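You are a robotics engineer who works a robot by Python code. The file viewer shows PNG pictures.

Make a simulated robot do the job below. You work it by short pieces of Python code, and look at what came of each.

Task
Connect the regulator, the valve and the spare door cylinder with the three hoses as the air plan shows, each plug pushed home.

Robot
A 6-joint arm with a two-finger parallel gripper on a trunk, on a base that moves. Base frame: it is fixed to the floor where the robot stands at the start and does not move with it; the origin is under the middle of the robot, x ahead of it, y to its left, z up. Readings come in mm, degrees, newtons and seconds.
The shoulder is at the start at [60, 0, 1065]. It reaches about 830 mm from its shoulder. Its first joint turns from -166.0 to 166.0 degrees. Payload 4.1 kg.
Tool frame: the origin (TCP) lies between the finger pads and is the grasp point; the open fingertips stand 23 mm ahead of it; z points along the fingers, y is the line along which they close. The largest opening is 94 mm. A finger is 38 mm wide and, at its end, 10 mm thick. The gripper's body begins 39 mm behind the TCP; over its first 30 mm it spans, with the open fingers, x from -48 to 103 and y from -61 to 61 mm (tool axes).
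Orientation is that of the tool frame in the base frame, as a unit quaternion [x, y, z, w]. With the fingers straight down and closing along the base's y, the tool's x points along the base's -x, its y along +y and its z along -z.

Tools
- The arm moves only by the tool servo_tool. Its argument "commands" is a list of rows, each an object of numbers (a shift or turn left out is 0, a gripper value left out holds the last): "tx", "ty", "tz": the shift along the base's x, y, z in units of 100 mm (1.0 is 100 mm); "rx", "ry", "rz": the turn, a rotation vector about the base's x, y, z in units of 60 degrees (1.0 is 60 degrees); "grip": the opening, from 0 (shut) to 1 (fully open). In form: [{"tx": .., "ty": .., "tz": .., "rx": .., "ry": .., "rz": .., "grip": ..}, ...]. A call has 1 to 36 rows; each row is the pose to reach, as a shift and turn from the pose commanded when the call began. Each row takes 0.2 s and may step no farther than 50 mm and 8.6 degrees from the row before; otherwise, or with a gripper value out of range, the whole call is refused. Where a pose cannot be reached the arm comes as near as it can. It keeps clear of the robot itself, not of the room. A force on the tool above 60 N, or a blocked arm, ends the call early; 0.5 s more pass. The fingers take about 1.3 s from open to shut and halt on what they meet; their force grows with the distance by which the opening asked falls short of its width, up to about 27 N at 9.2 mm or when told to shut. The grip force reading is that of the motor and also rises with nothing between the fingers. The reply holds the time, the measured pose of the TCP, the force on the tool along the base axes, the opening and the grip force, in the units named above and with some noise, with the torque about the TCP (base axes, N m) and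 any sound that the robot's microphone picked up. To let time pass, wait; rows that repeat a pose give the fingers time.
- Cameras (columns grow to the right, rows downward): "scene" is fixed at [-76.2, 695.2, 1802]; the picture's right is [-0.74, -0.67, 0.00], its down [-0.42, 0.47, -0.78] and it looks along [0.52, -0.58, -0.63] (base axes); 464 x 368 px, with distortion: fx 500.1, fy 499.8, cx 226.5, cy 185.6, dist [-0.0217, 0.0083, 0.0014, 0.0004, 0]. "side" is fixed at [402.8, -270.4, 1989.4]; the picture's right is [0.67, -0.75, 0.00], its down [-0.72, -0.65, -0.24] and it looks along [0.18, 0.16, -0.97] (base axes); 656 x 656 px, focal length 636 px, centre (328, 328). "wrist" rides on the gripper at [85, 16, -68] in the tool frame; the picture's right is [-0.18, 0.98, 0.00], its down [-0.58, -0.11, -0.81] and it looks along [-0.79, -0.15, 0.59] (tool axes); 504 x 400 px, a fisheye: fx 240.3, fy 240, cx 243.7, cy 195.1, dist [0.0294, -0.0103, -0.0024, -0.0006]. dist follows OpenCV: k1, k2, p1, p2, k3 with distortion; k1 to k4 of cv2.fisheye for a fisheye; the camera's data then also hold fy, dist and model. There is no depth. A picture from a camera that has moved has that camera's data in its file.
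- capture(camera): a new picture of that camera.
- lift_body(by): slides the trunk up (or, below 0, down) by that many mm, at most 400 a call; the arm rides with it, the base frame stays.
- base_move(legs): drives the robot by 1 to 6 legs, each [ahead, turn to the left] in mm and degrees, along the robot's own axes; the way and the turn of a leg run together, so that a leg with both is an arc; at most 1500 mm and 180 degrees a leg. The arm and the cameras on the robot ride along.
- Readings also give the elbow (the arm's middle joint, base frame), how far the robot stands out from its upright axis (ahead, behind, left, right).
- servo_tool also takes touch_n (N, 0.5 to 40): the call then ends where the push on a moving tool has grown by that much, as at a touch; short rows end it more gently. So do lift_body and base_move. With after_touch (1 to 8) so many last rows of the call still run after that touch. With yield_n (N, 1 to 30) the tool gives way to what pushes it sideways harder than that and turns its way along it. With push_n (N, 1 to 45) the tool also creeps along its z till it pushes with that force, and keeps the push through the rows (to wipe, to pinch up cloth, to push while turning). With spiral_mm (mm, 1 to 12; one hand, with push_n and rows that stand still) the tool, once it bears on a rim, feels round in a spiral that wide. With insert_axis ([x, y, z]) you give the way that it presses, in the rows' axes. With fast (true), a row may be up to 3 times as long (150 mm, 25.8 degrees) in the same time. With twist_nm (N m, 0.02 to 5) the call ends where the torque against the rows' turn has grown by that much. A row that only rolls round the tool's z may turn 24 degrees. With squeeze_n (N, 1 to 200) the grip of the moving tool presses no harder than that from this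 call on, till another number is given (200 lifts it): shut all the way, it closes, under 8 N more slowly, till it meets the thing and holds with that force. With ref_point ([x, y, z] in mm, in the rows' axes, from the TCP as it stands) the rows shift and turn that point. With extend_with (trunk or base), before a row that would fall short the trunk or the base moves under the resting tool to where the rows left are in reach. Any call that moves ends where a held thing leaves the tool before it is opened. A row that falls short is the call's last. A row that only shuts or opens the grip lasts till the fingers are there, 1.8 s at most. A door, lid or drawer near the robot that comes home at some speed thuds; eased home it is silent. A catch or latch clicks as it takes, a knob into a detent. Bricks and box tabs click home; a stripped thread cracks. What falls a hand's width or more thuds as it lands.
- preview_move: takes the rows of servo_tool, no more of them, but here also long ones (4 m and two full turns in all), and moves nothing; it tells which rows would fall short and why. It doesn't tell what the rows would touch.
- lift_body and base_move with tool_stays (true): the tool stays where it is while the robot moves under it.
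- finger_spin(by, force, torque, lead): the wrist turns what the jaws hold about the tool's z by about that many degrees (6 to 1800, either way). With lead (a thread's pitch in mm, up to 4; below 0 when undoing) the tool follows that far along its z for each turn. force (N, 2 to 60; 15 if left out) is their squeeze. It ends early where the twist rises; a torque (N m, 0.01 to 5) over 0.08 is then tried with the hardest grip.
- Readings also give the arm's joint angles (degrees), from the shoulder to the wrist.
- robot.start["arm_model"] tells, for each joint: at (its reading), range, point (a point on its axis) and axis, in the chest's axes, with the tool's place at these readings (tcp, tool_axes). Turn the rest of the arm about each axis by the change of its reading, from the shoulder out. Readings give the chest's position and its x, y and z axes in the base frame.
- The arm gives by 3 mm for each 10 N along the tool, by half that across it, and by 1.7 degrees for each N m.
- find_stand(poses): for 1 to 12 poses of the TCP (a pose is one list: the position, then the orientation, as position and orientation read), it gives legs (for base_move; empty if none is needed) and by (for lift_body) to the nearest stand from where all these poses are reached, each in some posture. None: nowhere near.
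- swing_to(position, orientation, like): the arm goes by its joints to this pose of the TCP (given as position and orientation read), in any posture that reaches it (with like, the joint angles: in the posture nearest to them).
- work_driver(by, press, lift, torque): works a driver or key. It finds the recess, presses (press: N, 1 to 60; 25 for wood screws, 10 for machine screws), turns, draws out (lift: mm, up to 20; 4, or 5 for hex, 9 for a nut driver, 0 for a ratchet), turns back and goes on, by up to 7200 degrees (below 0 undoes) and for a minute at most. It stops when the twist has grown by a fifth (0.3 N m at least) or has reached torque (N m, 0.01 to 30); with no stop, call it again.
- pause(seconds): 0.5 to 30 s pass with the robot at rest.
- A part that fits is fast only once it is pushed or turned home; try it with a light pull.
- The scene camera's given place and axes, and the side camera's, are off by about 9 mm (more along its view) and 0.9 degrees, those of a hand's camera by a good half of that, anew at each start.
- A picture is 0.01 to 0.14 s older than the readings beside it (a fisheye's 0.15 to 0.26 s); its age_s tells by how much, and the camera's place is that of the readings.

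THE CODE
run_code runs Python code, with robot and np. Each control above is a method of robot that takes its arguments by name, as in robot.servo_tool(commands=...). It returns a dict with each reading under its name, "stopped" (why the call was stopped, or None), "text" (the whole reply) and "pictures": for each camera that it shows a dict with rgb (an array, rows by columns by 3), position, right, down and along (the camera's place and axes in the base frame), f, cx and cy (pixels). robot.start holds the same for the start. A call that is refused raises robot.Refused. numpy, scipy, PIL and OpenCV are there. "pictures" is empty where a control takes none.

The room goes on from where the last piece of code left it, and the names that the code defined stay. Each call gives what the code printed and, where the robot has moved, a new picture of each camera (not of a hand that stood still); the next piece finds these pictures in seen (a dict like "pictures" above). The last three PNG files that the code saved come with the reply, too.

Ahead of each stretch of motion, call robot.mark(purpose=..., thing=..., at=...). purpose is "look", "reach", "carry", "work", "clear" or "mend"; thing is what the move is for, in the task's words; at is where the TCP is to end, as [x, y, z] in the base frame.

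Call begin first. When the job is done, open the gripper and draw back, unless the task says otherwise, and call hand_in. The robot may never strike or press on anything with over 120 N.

Request:
begin()

```text
The code runs in /workdir/runs/start0.
time: 0.0
position: [308.5, -299.8, 1177.8]
orientation: [0.0, 1.0, 0.0, 0.0]
contact_force: [0.1, -1.0, -0.9]
moment: [-0.02, -0.03, 0.01]
width: 94.0
grip_force: 0.1
joint angles: [50.4, 2.7, 0.0, 97.0, 0.0, 80.3, -50.4]
elbow: [90.8, -37.4, 1373.0]
trunk travel left (down, up): [-495.0, 95.0]
robot x, y, heading: [0.3, 1.8, -0.3]
stands out: [360.0, 255.0, 268.0, 361.0]
chest position: [-0.2, 0.4, 1065.6]
chest axes: [[1.0, 0.0, 0.0], [0.0, 1.0, 0.0], [0.0, 0.0, 1.0]]
at 0 s; pictures: scene, wrist, side
```

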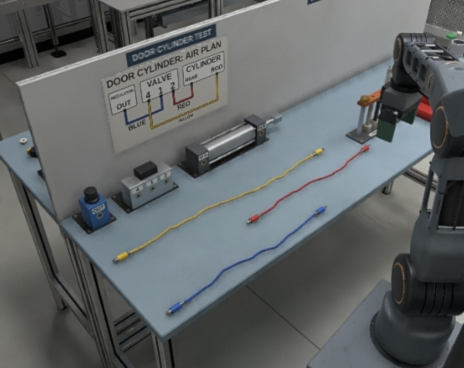

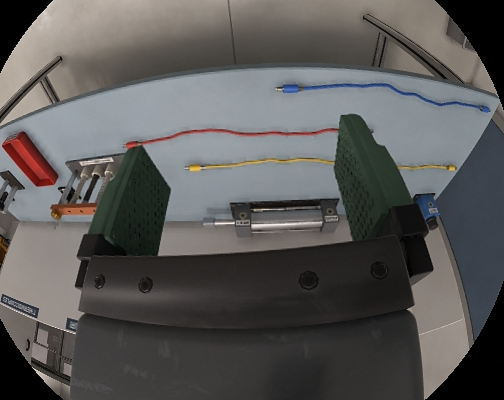

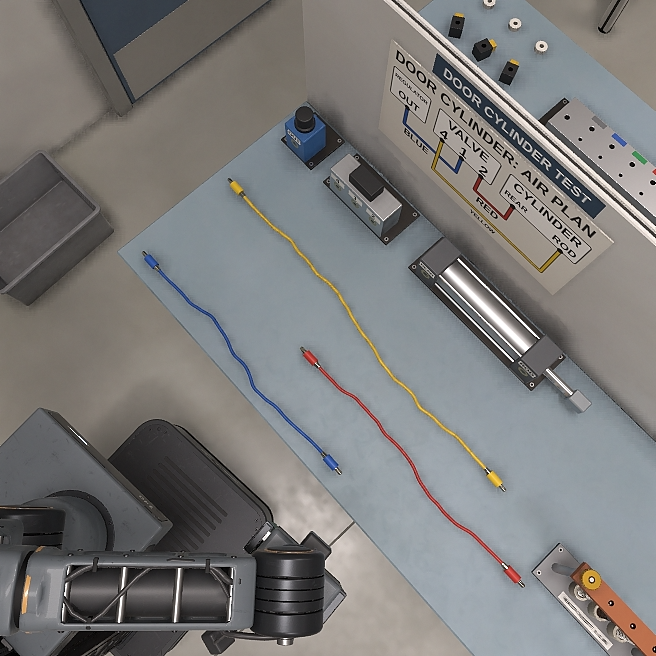

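```python
import cv2, json
from PIL import Image
s=robot.start
print(s.keys())
print(s['arm_model'])
for k,p in s['pictures'].items():
    print(k,{a:(b if a!='rgb' else b.shape) for a,b in p.items()})
def crop(p,box,scale,name):
    im=Image.fromarray(p['rgb'] if isinstance(p,dict) else p).crop(box)
    im=im.resize((int(im.width*scale),int(im.height*scale)),Image.BICUBIC); im.save(name)
P0=s['pictures']
crop(P0['scene'],(60,20,300,250),4.5,'a.png')
crop(P0['side'],(260,30,640,430),3,'b.png')
crop(P0['wrist'],(0,50,504,260),3,'c.png')
```

```text
dict_keys(['stopped', 'text', 'time', 'position', 'orientation', 'contact_force', 'moment', 'width', 'grip_force', 'joint angles', 'elbow', 'trunk travel left (down, up)', 'robot x, y, heading', 'stands out', 'chest position', 'chest axes', 'pictures', 'arm_model'])
{'at': [50.44, 2.74, 0.0, 97.01, 0.0, 80.25, -50.43], 'range': [[-164.0, 164.0], [-84.0, 118.0], [0.0, 0.0], [2.0, 147.0], [-164.0, 164.0], [-115.0, 115.0], [-172.0, 172.0]], 'point': [[60.0, 0.0, -160.8], [60.0, 0.0, 0.1], [62.9, -3.5, 93.6], [92.6, -39.4, 310.1], [164.2, -126.0, 327.6], [307.9, -300.1, 288.8], [307.9, -300.1, 218.8]], 'axis': [[0.0, 0.0, -1.0], [0.7709, 0.6369, 0.0], [0.0, 0.0, 0.0], [0.7709, 0.6369, 0.0], [0.6277, -0.7598, -0.1693], [0.7709, 0.6369, -0.0001], [-0.0001, -0.0001, -1.0]], 'slides': [False, False, False, False, False, False, False], 'tcp': [307.9, -300.1, 111.8], 'tool_axes': [[-1.0, 0.0001, 0.0001], [0.0001, 1.0, -0.0001], [-0.0001, -0.0001, -1.0]]}
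scene {'position': array([ -76.2,  695.2, 1802. ]), 'right': array([-0.7427, -0.6696,  0.    ]), 'down': array([-0.4211,  0.4671, -0.7775]), 'along': array([ 0.5206, -0.5774, -0.6289]), 'f': 500.1, 'cx': 226.5, 'cy': 185.6, 'fy': 499.8, 'dist': array([-0.0217,  0.0083,  0.0014,  0.0004,  0.    ]), 'model': 'radial', 'age_s': 0.034, 'rgb': (368, 464, 3)}
wrist {'position': array([ 221.4, -283.7, 1245.1]), 'right': array([ 0.1849,  0.9828, -0.0012]), 'down': array([ 0.5816, -0.1085,  0.8062]), 'along': array([ 0.7922, -0.1498, -0.5916]), 'f': 240.3, 'cx': 243.7, 'cy': 195.1, 'fy': 240.0, 'dist': array([ 0.0294, -0.0103, -0.0024, -0.0006]), 'model': 'fisheye', 'age_s': 0.178, 'rgb': (400, 504, 3)}
side {'position': array([ 402.8, -270.4, 1989.4]), 'right': array([ 0.6665, -0.7455,  0.    ]), 'down': array([-0.7231, -0.6465, -0.2433]), 'along': array([ 0.1813,  0.1621, -0.97  ]), 'f': 635.6, 'cx': 328.0, 'cy': 328.0, 'age_s': 0.027, 'rgb': (656, 656, 3)}
at 0 s; pictures: a.png, b.png, c.png
```

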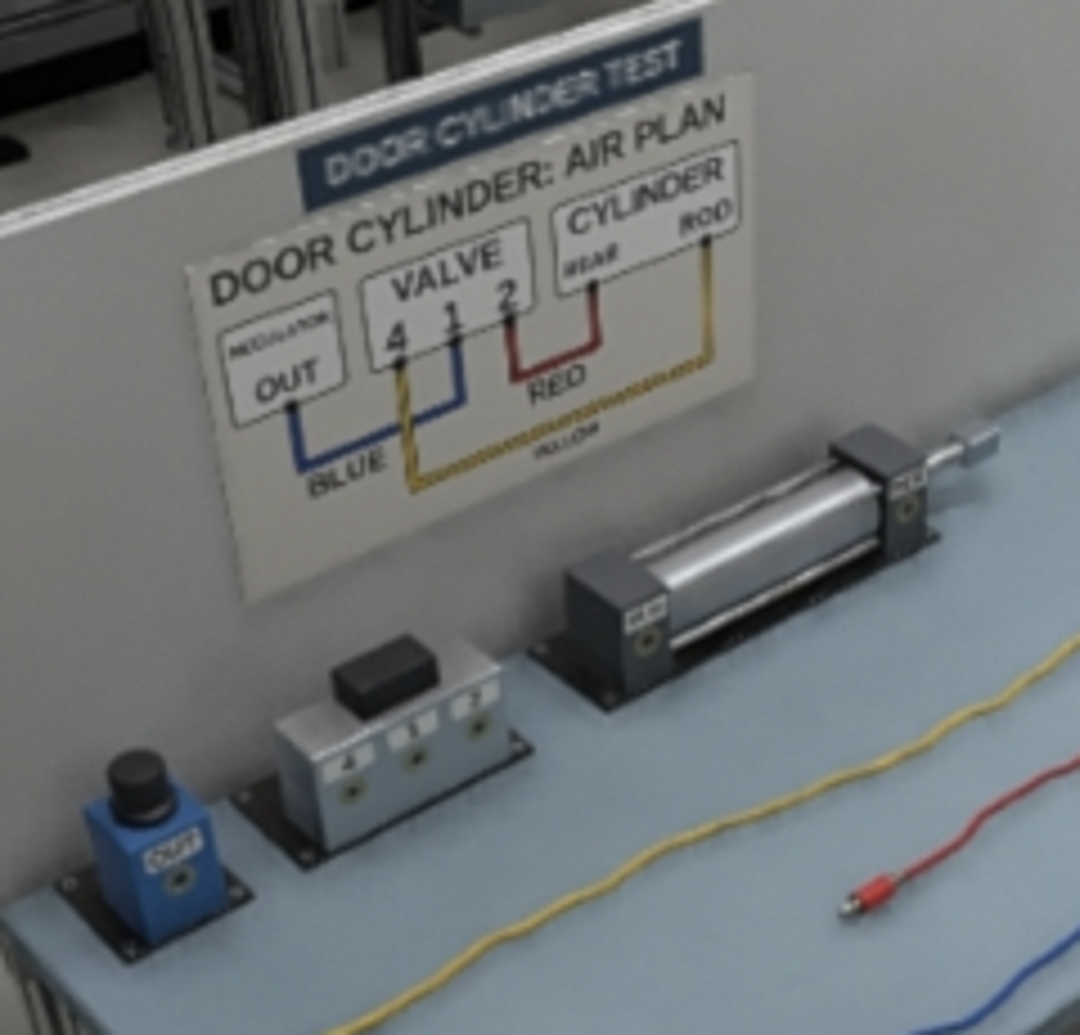

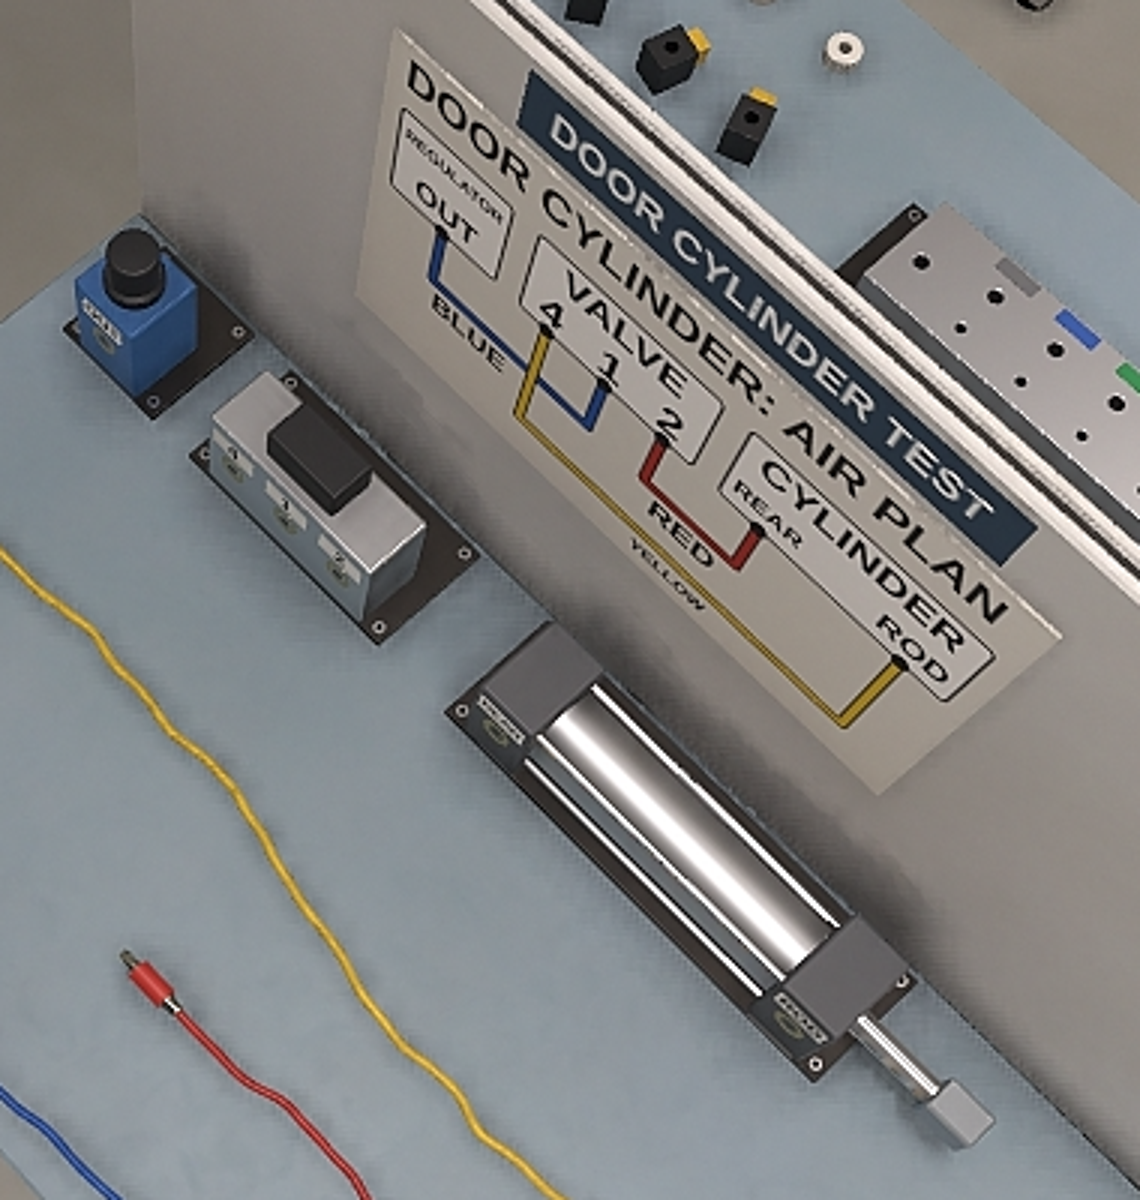

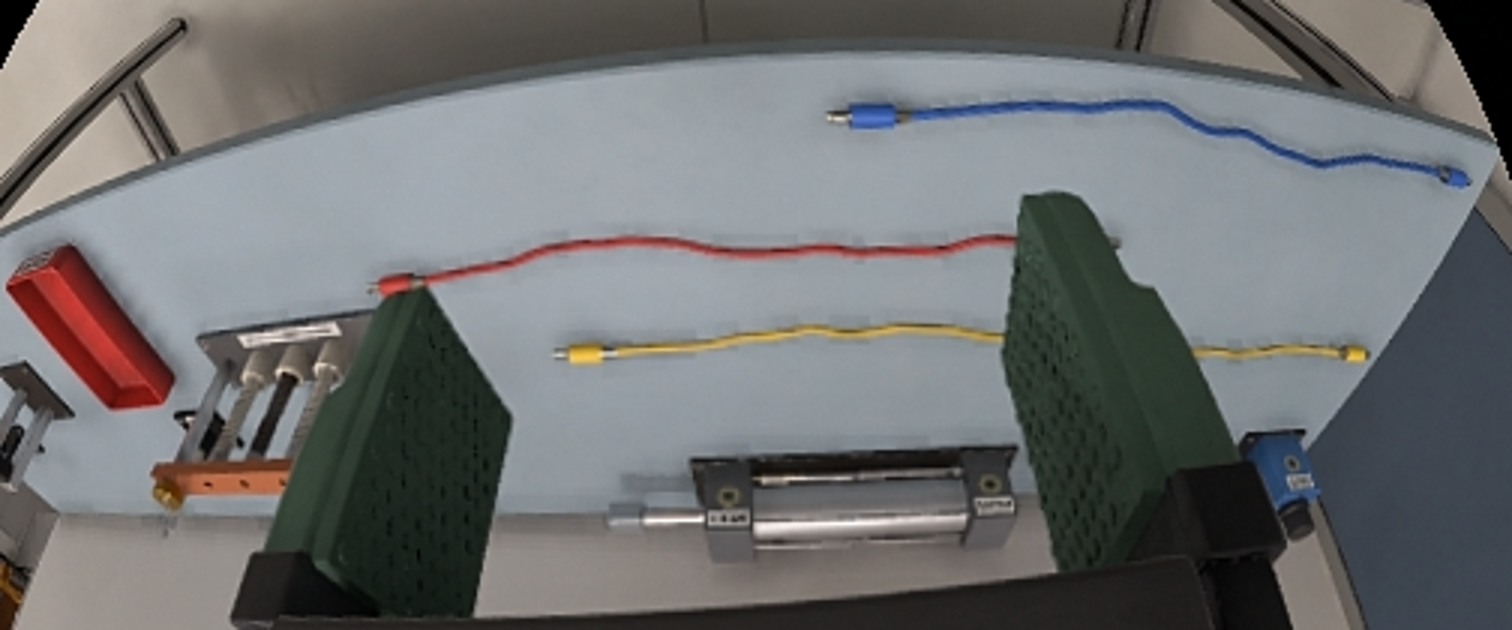

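```python
def avgcap(cam,n=8):
    acc=None
    for i in range(n):
        r=robot.capture(camera=cam); p=r['pictures'][cam]
        acc=p['rgb'].astype(float) if acc is None else acc+p['rgb']
    p=dict(p); p['rgb']=np.clip(acc/n+.5,0,255).astype(np.uint8); p['r']={k:v for k,v in r.items() if k!='pictures'}
    return p
A={c:avgcap(c) for c in ['scene','side','wrist']}
print(A['wrist']['r'])
from PIL import ImageDraw
def gcrop(p,box,scale,name=None,step=10,pts=None):
    im=Image.fromarray(p['rgb'] if isinstance(p,dict) else p).crop(box)
    im=im.resize((int(im.width*scale),int(im.height*scale)),Image.LANCZOS)
    d=ImageDraw.Draw(im)
    for u in range(-(-box[0]//step)*step,box[2],step):
        x=(u-box[0]+.5)*scale; d.line([x,0,x,8],fill=(255,255,0)); d.text((x+2,8),str(u),fill=(255,255,0))
    for v in range(-(-box[1]//step)*step,box[3],step):
        y=(v-box[1]+.5)*scale; d.line([0,y,8,y],fill=(255,255,0)); d.text((10,y-5),str(v),fill=(255,255,0))
    if pts is not None:
        for u,v in pts:
            x=(u-box[0]+.5)*scale;y=(v-box[1]+.5)*scale
            d.line([x-5,y,x+5,y],fill=(255,0,255)); d.line([x,y-5,x,y+5],fill=(255,0,255))
    if name: im.save(name)
    return im
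gcrop(A['scene'],(70,100,290,240),6,'a.png')
gcrop(A['wrist'],(195,185,355,245),9,'b.png')
gcrop(A['side'],(275,95,555,405),4,'c.png')
```

```text
{'stopped': None, 'text': 'taken', 'taken': ''}
at 0 s; pictures: a.png, b.png, c.png
```

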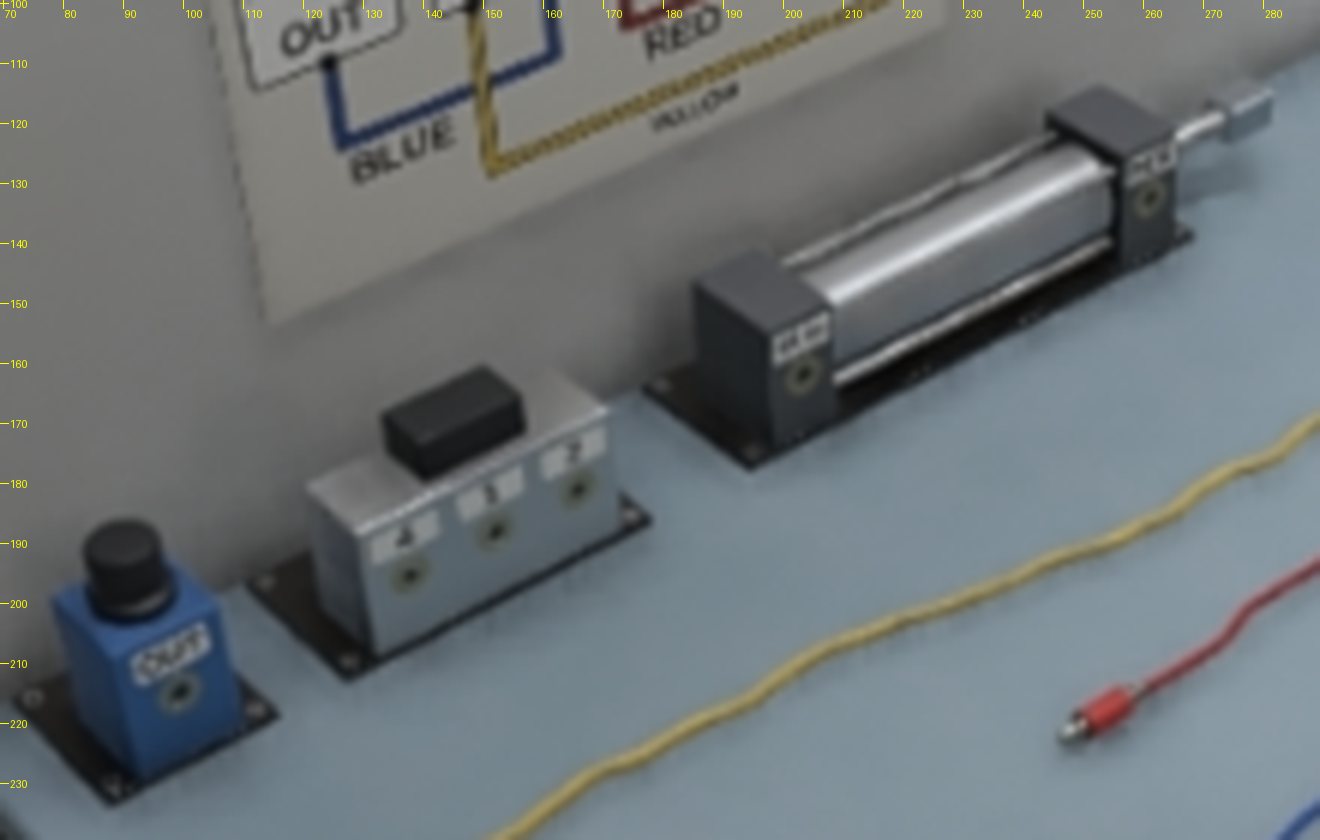

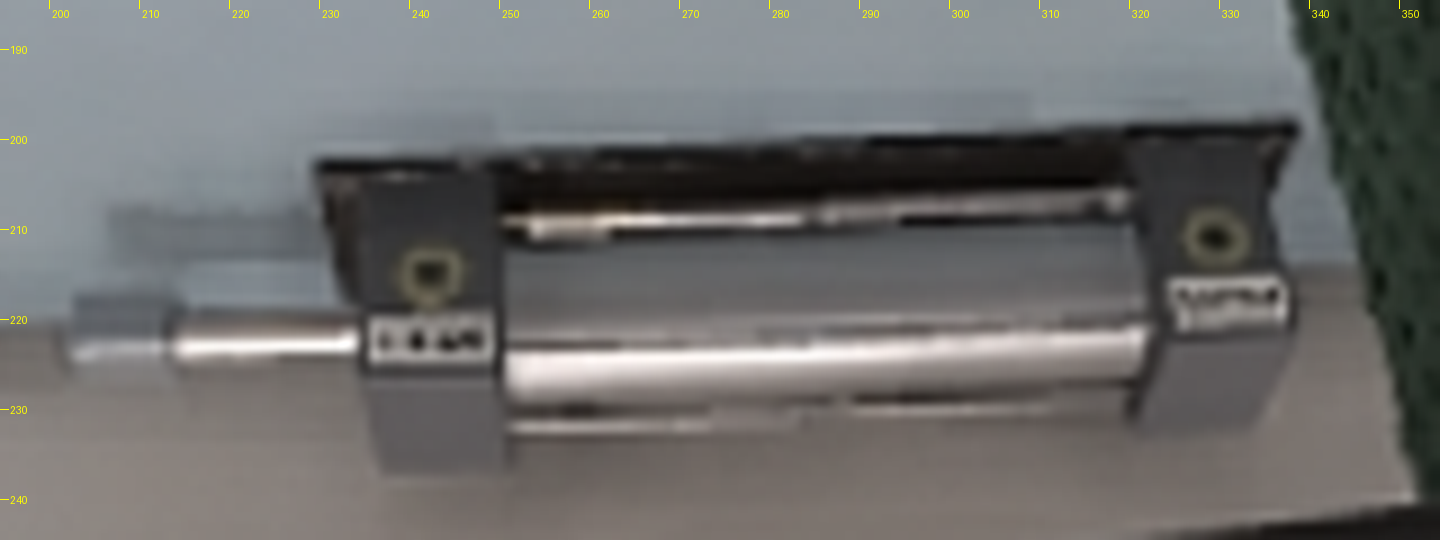

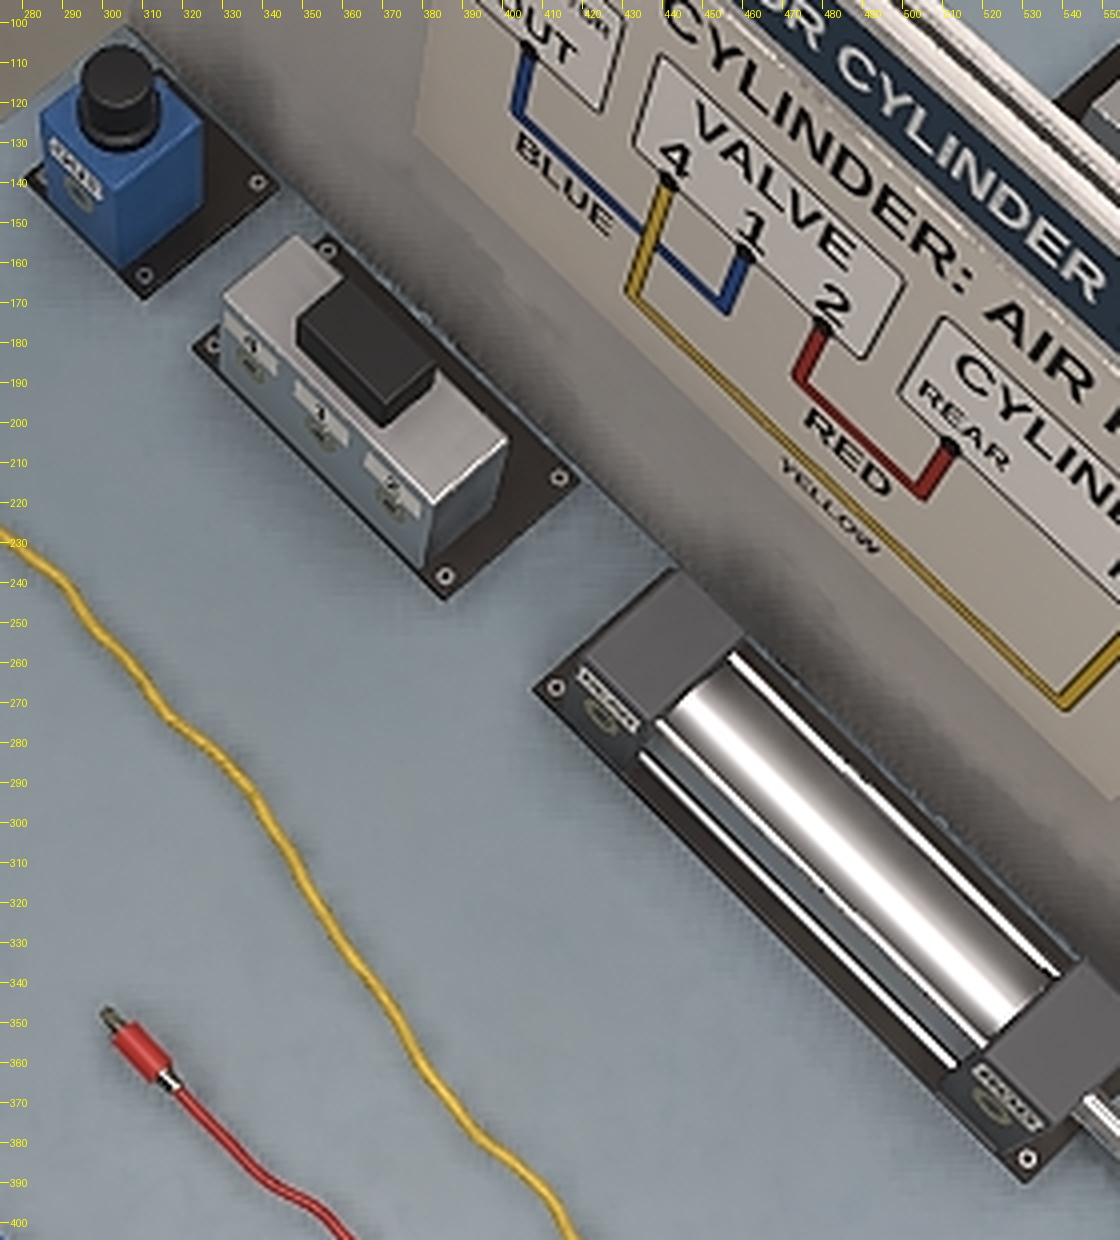

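```python
def sheet(items,name,cols=3):
    ims=[gcrop(p,(int(u-r),int(v-r),int(u+r),int(v+r)),sc,step=5,pts=(it[5] if len(it)>5 else None)) for it in items for (p,u,v,r,sc) in [it[:5]]]
    w=max(i.width for i in ims);h=max(i.height for i in ims)
    S=Image.new('RGB',(w*cols,h*(-(-len(ims)//cols))))
    for i,im in enumerate(ims): S.paste(im,((i%cols)*w,(i//cols)*h))
    S.save(name)
sheet([(A['side'],u,v,20,11) for u,v in [(150,261),(332,464),(310,357),(513,575),(236,187),(496,481)]],'a.png')
sheet([(A['scene'],u,v,15,14) for u,v in [(175,308),(321,211),(253,219),(365,149),(121,257),(318,152)]],'b.png')
sheet([(A['wrist'],u,v,20,11) for u,v in [(484,109),(289,89),(431,204),(131,145),(451,168),(194,168)]],'c.png')
```

```text
at 0 s; pictures: a.png, b.png, c.png
```

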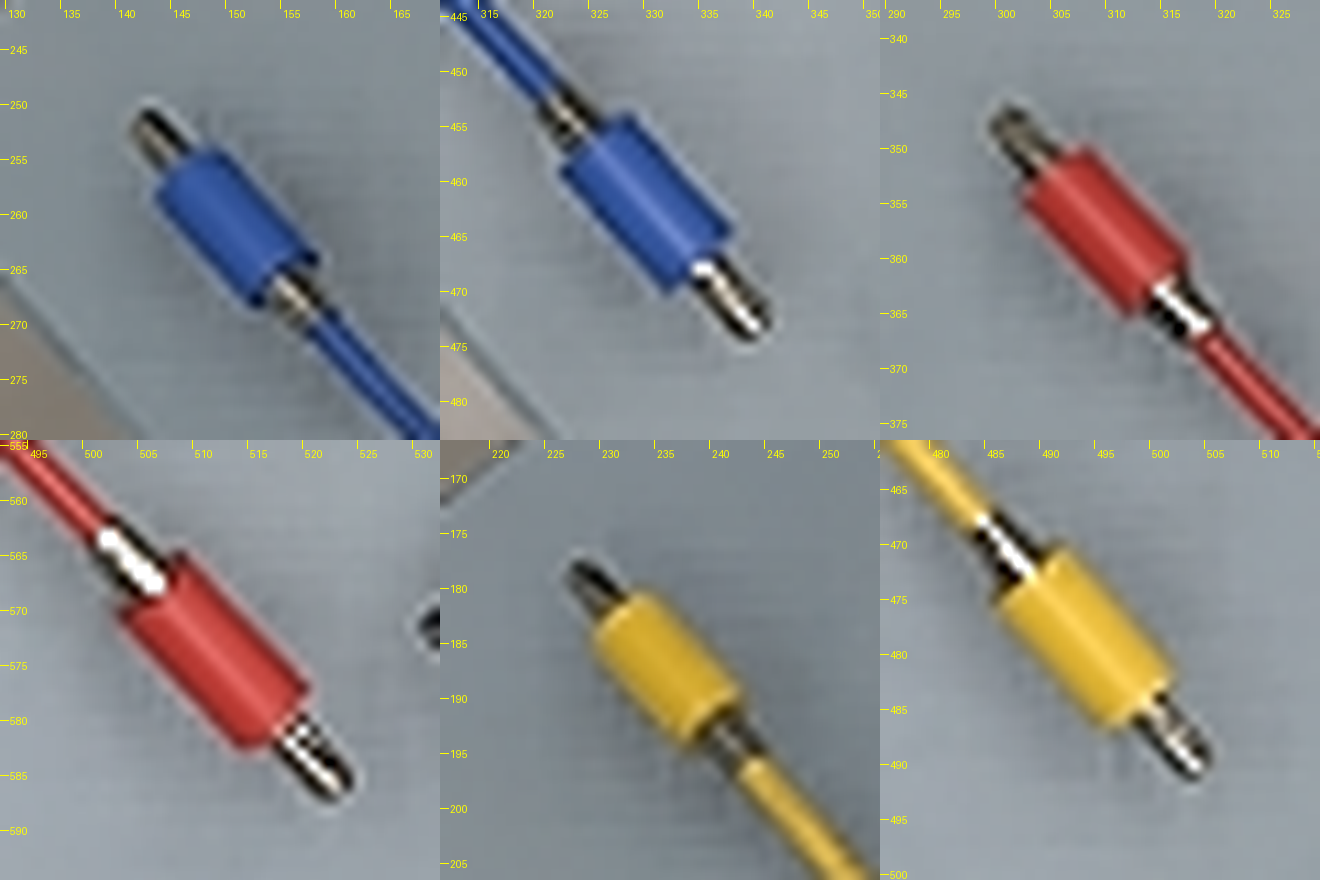

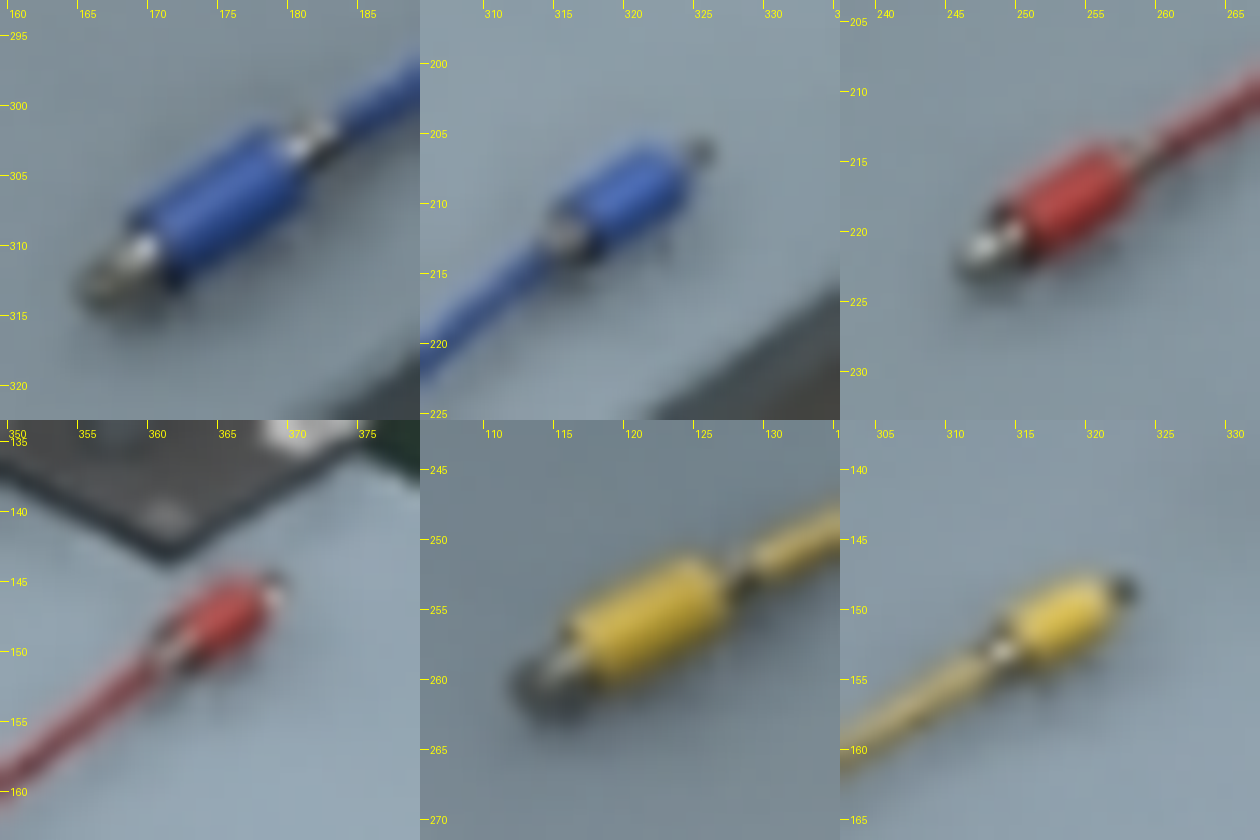

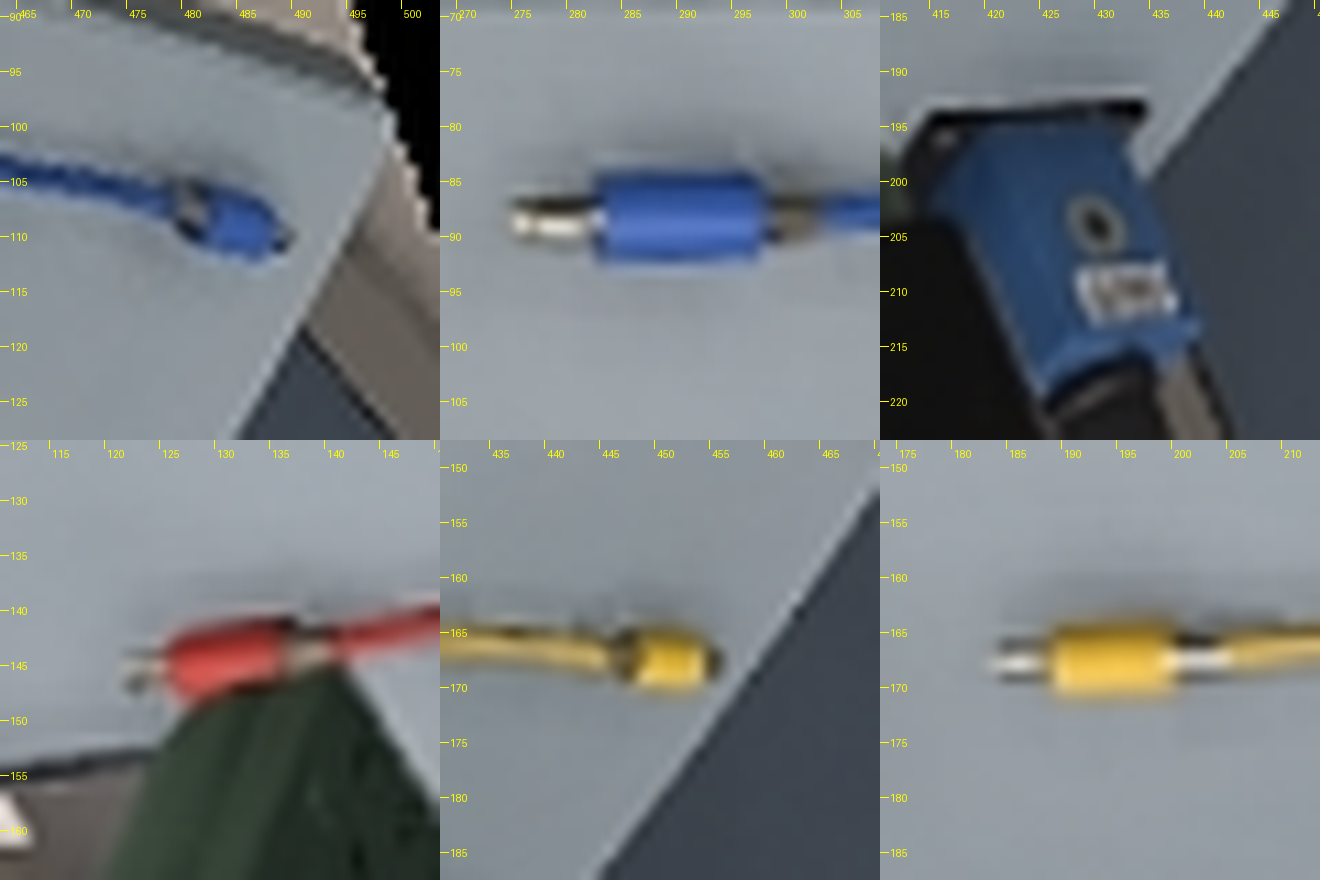

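```python
from scipy.spatial.transform import Rotation as Rot
from scipy.optimize import least_squares
np.set_printoptions(precision=2,suppress=True,linewidth=150)
def camR(p):
    M=np.array([p['right'],p['down'],p['along']],float).T
    U,_,V=np.linalg.svd(M); return U@V
def campose(p,d=None):
    R=camR(p);t=np.array(p['position'],float)
    if d is not None:
        t=t+R@d[:3]; R=R@Rot.from_rotvec(np.radians(d[3:6])).as_matrix()
    return R,t
def projc(p,c):
    c=np.atleast_2d(c)
    f=p['f'];fy=p.get('fy',f);m=p.get('model')
    if m=='fisheye':
        r=np.hypot(c[:,0],c[:,1])+1e-12;th=np.arctan2(r,c[:,2]);k=p['dist']
        td=th*(1+k[0]*th**2+k[1]*th**4+k[2]*th**6+k[3]*th**8)
        x=c[:,0]/r*td;y=c[:,1]/r*td
    else:
        x=c[:,0]/c[:,2];y=c[:,1]/c[:,2]
        if m=='radial':
            k1,k2,p1,p2,k3=p['dist'];r2=x*x+y*y;g=1+k1*r2+k2*r2**2+k3*r2**3
            x,y=x*g+2*p1*x*y+p2*(r2+2*x*x),y*g+p1*(r2+2*y*y)+2*p2*x*y
    return np.c_[f*x+p['cx'],fy*y+p['cy']]
def proj(p,X,d=None):
    R,t=campose(p,d); o=projc(p,(np.atleast_2d(X)-t)@R)
    return o[0] if np.ndim(X)==1 else o
def rayc(p,uv):
    f=p['f'];fy=p.get('fy',f);m=p.get('model')
    x=(uv[0]-p['cx'])/f;y=(uv[1]-p['cy'])/fy
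    if m=='fisheye':
        td=np.hypot(x,y)+1e-12;th=td;k=p['dist']
        for i in range(30): th=td/(1+k[0]*th**2+k[1]*th**4+k[2]*th**6+k[3]*th**8)
        return np.array([np.sin(th)*x/td,np.sin(th)*y/td,np.cos(th)])
    if m=='radial':
        x,y=cv2.undistortPoints(np.array([[[x,y]]],float),np.eye(3),np.array(p['dist'],float))[0,0]
    v=np.array([x,y,1.]);return v/np.linalg.norm(v)
def ray(p,uv,d=None):
    R,t=campose(p,d);return t,R@rayc(p,uv)
def onplane(p,uv,val,ax=2,d=None):
    t,v=ray(p,uv,d);return t+v*(val-t[ax])/v[ax]
obs=[]
def add(cam,p,D,sig=.5):
    for k,uv in D.items(): obs.append((cam,p,k,np.array(uv,float),sig))
add('side',A['side'],dict(BL=(151,261.2),BR=(330.2,462),RL=(310,357.6),RR=(512,574),YL=(236.1,187.3),YR=(494,478.7),OUT=(294.8,142.8),V4=(338,185.8),V1=(354.8,202.5),V2=(372.2,220.2),REAR=(424.8,273.5),ROD=(522.8,371.5),s1=(310.5,163),s2=(327.5,180.8),s3=(385.8,238.5),s4=(356.2,157),s5=(413.5,266.2)))
add('scene',A['scene'],dict(BL=(175.1,307.4),BR=(319.9,210),RL=(253.4,218),RR=(364.6,148.1),YL=(121.5,256.1),YR=(317.9,151.1),OUT=(99.3,214.8),V4=(138,195.3),V1=(152.2,188),V2=(165.8,181),REAR=(203.3,161.8),ROD=(261.2,132.5),s1=(112.3,217.7),s2=(127.7,209.7),s3=(174.5,185.2),s4=(113.5,196.3),s5=(195,174.7)))
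add('wrist',A['wrist'],dict(BL=(484,108.7),BR=(290.3,88.3),OUT=(430.2,204),RR=(131.6,144.5),YL=(450.8,167.5),YR=(194.8,167.3),ROD=(242.3,214.8),REAR=(329.6,210.8)))
CAMS=['side','scene','wrist'];PT={};DC={c:np.zeros(6) for c in CAMS}
extra=[]
def BA(verbose=True):
    names=sorted({o[2] for o in obs})
    x0=np.r_[np.concatenate([DC[c] for c in CAMS]),np.concatenate([PT.get(n,np.array([600,0,850.])) for n in names])]
    def unp(x): return {c:x[6*i:6*i+6] for i,c in enumerate(CAMS)},{n:x[18+3*i:21+3*i] for i,n in enumerate(names)}
    def res(x):
        D,X=unp(x);r=[]
        for c,p,k,uv,sg in obs: r+=list((proj(p,X[k],D[c])-uv)/sg)
        for c in CAMS:
            s=np.array([5,5,8,.5,.5,.5])*(.55 if c=='wrist' else 1); r+=list(D[c]/s)
        for grp in (['BL','BR','RL','RR','YL','YR'],['s1','s2','s3','s4','s5'],['V4','V1','V2'],['REAR','ROD']):
            z=np.array([X[g][2] for g in grp]); r+=list((z-z.mean())/.3)
        for e in extra: r+=list(np.atleast_1d(e(D,X)))
        return np.array(r)
    o=least_squares(res,x0,loss='soft_l1',f_scale=2.)
    D,X=unp(o.x);DC.update(D);PT.update(X)
    sd=np.sqrt(np.diag(np.linalg.pinv(o.jac.T@o.jac)));SD,SX=unp(sd)
    if verbose:
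        for c in CAMS: print(c,D[c],'+-',SD[c])
        for n in names: print(n,X[n],'+-',SX[n])
        print('cost',o.cost,len(o.fun),[(c,k,(proj(p,X[k],D[c])-uv).round(1)) for c,p,k,uv,sg in obs if np.abs(proj(p,X[k],D[c])-uv).max()>2*sg])
BA()
tips=dict(BL=(142.2,251.1),BR=(340.6,473.6),RL=(300.5,346.9),RR=(523.6,586.4),YL=(227.7,178.1),YR=(504.8,490.5))
for k,uv in tips.items():
    c=onplane(A['side'],[o[3] for o in obs if o[0]=='side' and o[2]==k][0],PT[k][2],d=DC['side'])
    v=onplane(A['side'],uv,PT[k][2],d=DC['side'])-c;print(k,v,np.degrees(np.arctan2(v[1],v[0])))
```

```text
side [-0.28 -0.02 -3.61  0.06 -0.06  0.41] +- [4.21 4.19 4.73 0.24 0.25 0.22]
scene [ 0.55  0.57  1.87 -0.34 -0.55 -0.16] +- [4.26 4.31 6.79 0.19 0.2  0.21]
wrist [ 0.19 -0.01  0.56  0.06 -0.1  -0.03] +- [2.55 2.56 3.91 0.22 0.21 0.16]
BL [490.27 255.65 863.94] +- [4.51 3.99 5.01]
BR [ 435.52 -242.27  863.97] +- [4.2  3.02 5.01]
OUT [838.7  203.76 899.32] +- [6.1  4.37 5.27]
REAR [ 799.04 -150.54  899.39] +- [5.86 3.53 5.21]
RL [550.39 -92.34 863.97] +- [4.65 3.2  5.02]
ROD [ 772.3  -392.65  899.37] +- [5.89 3.94 5.21]
RR [ 498.54 -590.51  863.96] +- [4.82 4.67 5.02]
V1 [820.42  35.69 899.26] +- [5.9  3.83 5.12]
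V2 [814.97 -11.65 899.26] +- [5.87 3.72 5.12]
V4 [825.54  82.15 899.23] +- [5.94 3.96 5.12]
YL [706.4  239.82 863.98] +- [5.5  4.27 5.02]
YR [ 601.24 -473.16  863.97] +- [5.15 4.11 5.02]
s1 [841.17 166.68 861.68] +- [6.18 4.3  5.37]
s2 [834.89 116.68 861.67] +- [6.12 4.12 5.37]
s3 [817.93 -46.12 861.66] +- [6.01 3.71 5.37]
s4 [910.71 108.12 861.68] +- [6.62 4.27 5.37]
s5 [ 809.43 -121.54  861.69] +- [5.98 3.64 5.37]
cost 3.552355971164215 118 []
BL [ 3.26 26.92  0.  ] 83.10341561167262
BR [ -2.85 -26.51   0.  ] -96.13408937385718
RL [ 3.36 26.18  0.  ] 82.6900293009262
RR [ -2.67 -26.2    0.  ] -95.82805463772539
YL [ 3.41 25.76  0.  ] 82.4646036831895
YR [ -3.36 -26.04  -0.  ] -97.35880266872465
at 0 s; pictures: none, as the robot has not moved
```

```python
for i in range(3):
    p=robot.capture(camera='wrist')['pictures']['wrist'];print(p['position'],p['along'])
zt=856
print('edge',[onplane(A['side'],uv,zt,d=DC['side']) for uv in [(118,251),(356,521),(470,652),(307,101),(655,441)]])
# wall top
def tri(L):
    M=np.zeros((3,3));b=np.zeros(3)
    for t,v in L:
        Q=np.eye(3)-np.outer(v,v);M+=Q;b+=Q@t
    return np.linalg.solve(M,b)
H=-6.4;n_=np.array([np.cos(np.radians(H)),np.sin(np.radians(H)),0])
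w0=onplane(A['side'],(307,101),zt,d=DC['side'])
for cam,uv in [('side',(520,115)),('scene',(18,82)),('scene',(200,24))]:
    t,v=ray(A[cam],uv,DC[cam]);print('walltop',t+v*((w0-t)@n_)/(v@n_))
for z in (0,250,350): print(z,[onplane(A['side'],uv,z,d=DC['side']) for uv in [(165,420),(268,520),(42,409),(170,522)]])
def quat(yaw,pitch=0): return (Rot.from_euler('z',yaw,degrees=True)*Rot.from_euler('y',-pitch,degrees=True)*Rot.from_quat([0,1,0,0])).as_quat()
poses=[]
for k in ['BL','RL','YL']: poses.append([*(PT[k]+[0,-8,16]),*quat(83.6)])
for k in ['BR','RR','YR']: poses.append([*(PT[k]+[0,8,16]),*quat(-96.4)])
for k in ['OUT','V4','V1','V2','REAR','ROD']: poses.append([*(PT[k]-n_*15+[0,0,16]),*quat(H)])
poses=[[float(a) for a in p] for p in poses]
print(robot.find_stand(poses=poses))
gcrop(A['side'],(0,380,400,656),3,'a.png',step=20)
gcrop(A['scene'],(0,0,464,368),3,'b.png',step=20)
gcrop(A['wrist'],(0,0,504,400),3,'c.png',step=20)
```

```text
[ 221.4 -283.7 1245.1] [ 0.79 -0.15 -0.59]
[ 221.4 -283.7 1245.1] [ 0.79 -0.15 -0.59]
[ 221.4 -283.7 1245.1] [ 0.79 -0.15 -0.59]
edge [array([463.61, 321.15, 856.  ]), array([ 390.58, -340.58,  856.  ]), array([ 358.59, -614.2 ,  856.  ]), array([942.27, 266.87, 856.  ]), array([ 841.62, -647.49,  856.  ])]
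walltop [ 895.42 -150.87 1291.28]
walltop [ 942.83  271.8  1281.19]
walltop [ 885.19 -241.99 1277.66]
0 [array([216.17, 251.29,   0.  ]), array([ 209.2 , -192.97,    0.  ]), array([-14.85, 565.22,   0.  ]), array([10.1 , 23.96,  0.  ])]
250 [array([239.48, 185.8 , 250.  ]), array([ 233.38, -202.73,  250.  ]), array([ 37.44, 460.35, 250.  ]), array([ 59.26, -13.01, 250.  ])]
350 [array([248.8 , 159.61, 350.  ]), array([ 243.06, -206.63,  350.  ]), array([ 58.36, 418.4 , 350.  ]), array([ 78.92, -27.8 , 350.  ])]
{'stopped': None, 'text': 'legs: [[300.0, 0.0], [0.0, -15.0]]\nby: -200.0', 'legs': [[300.0, 0.0], [0.0, -15.0]], 'by': -200.0, 'pictures': {}}
at 0 s; pictures: scene, wrist, side, a.png, b.png, c.png
```

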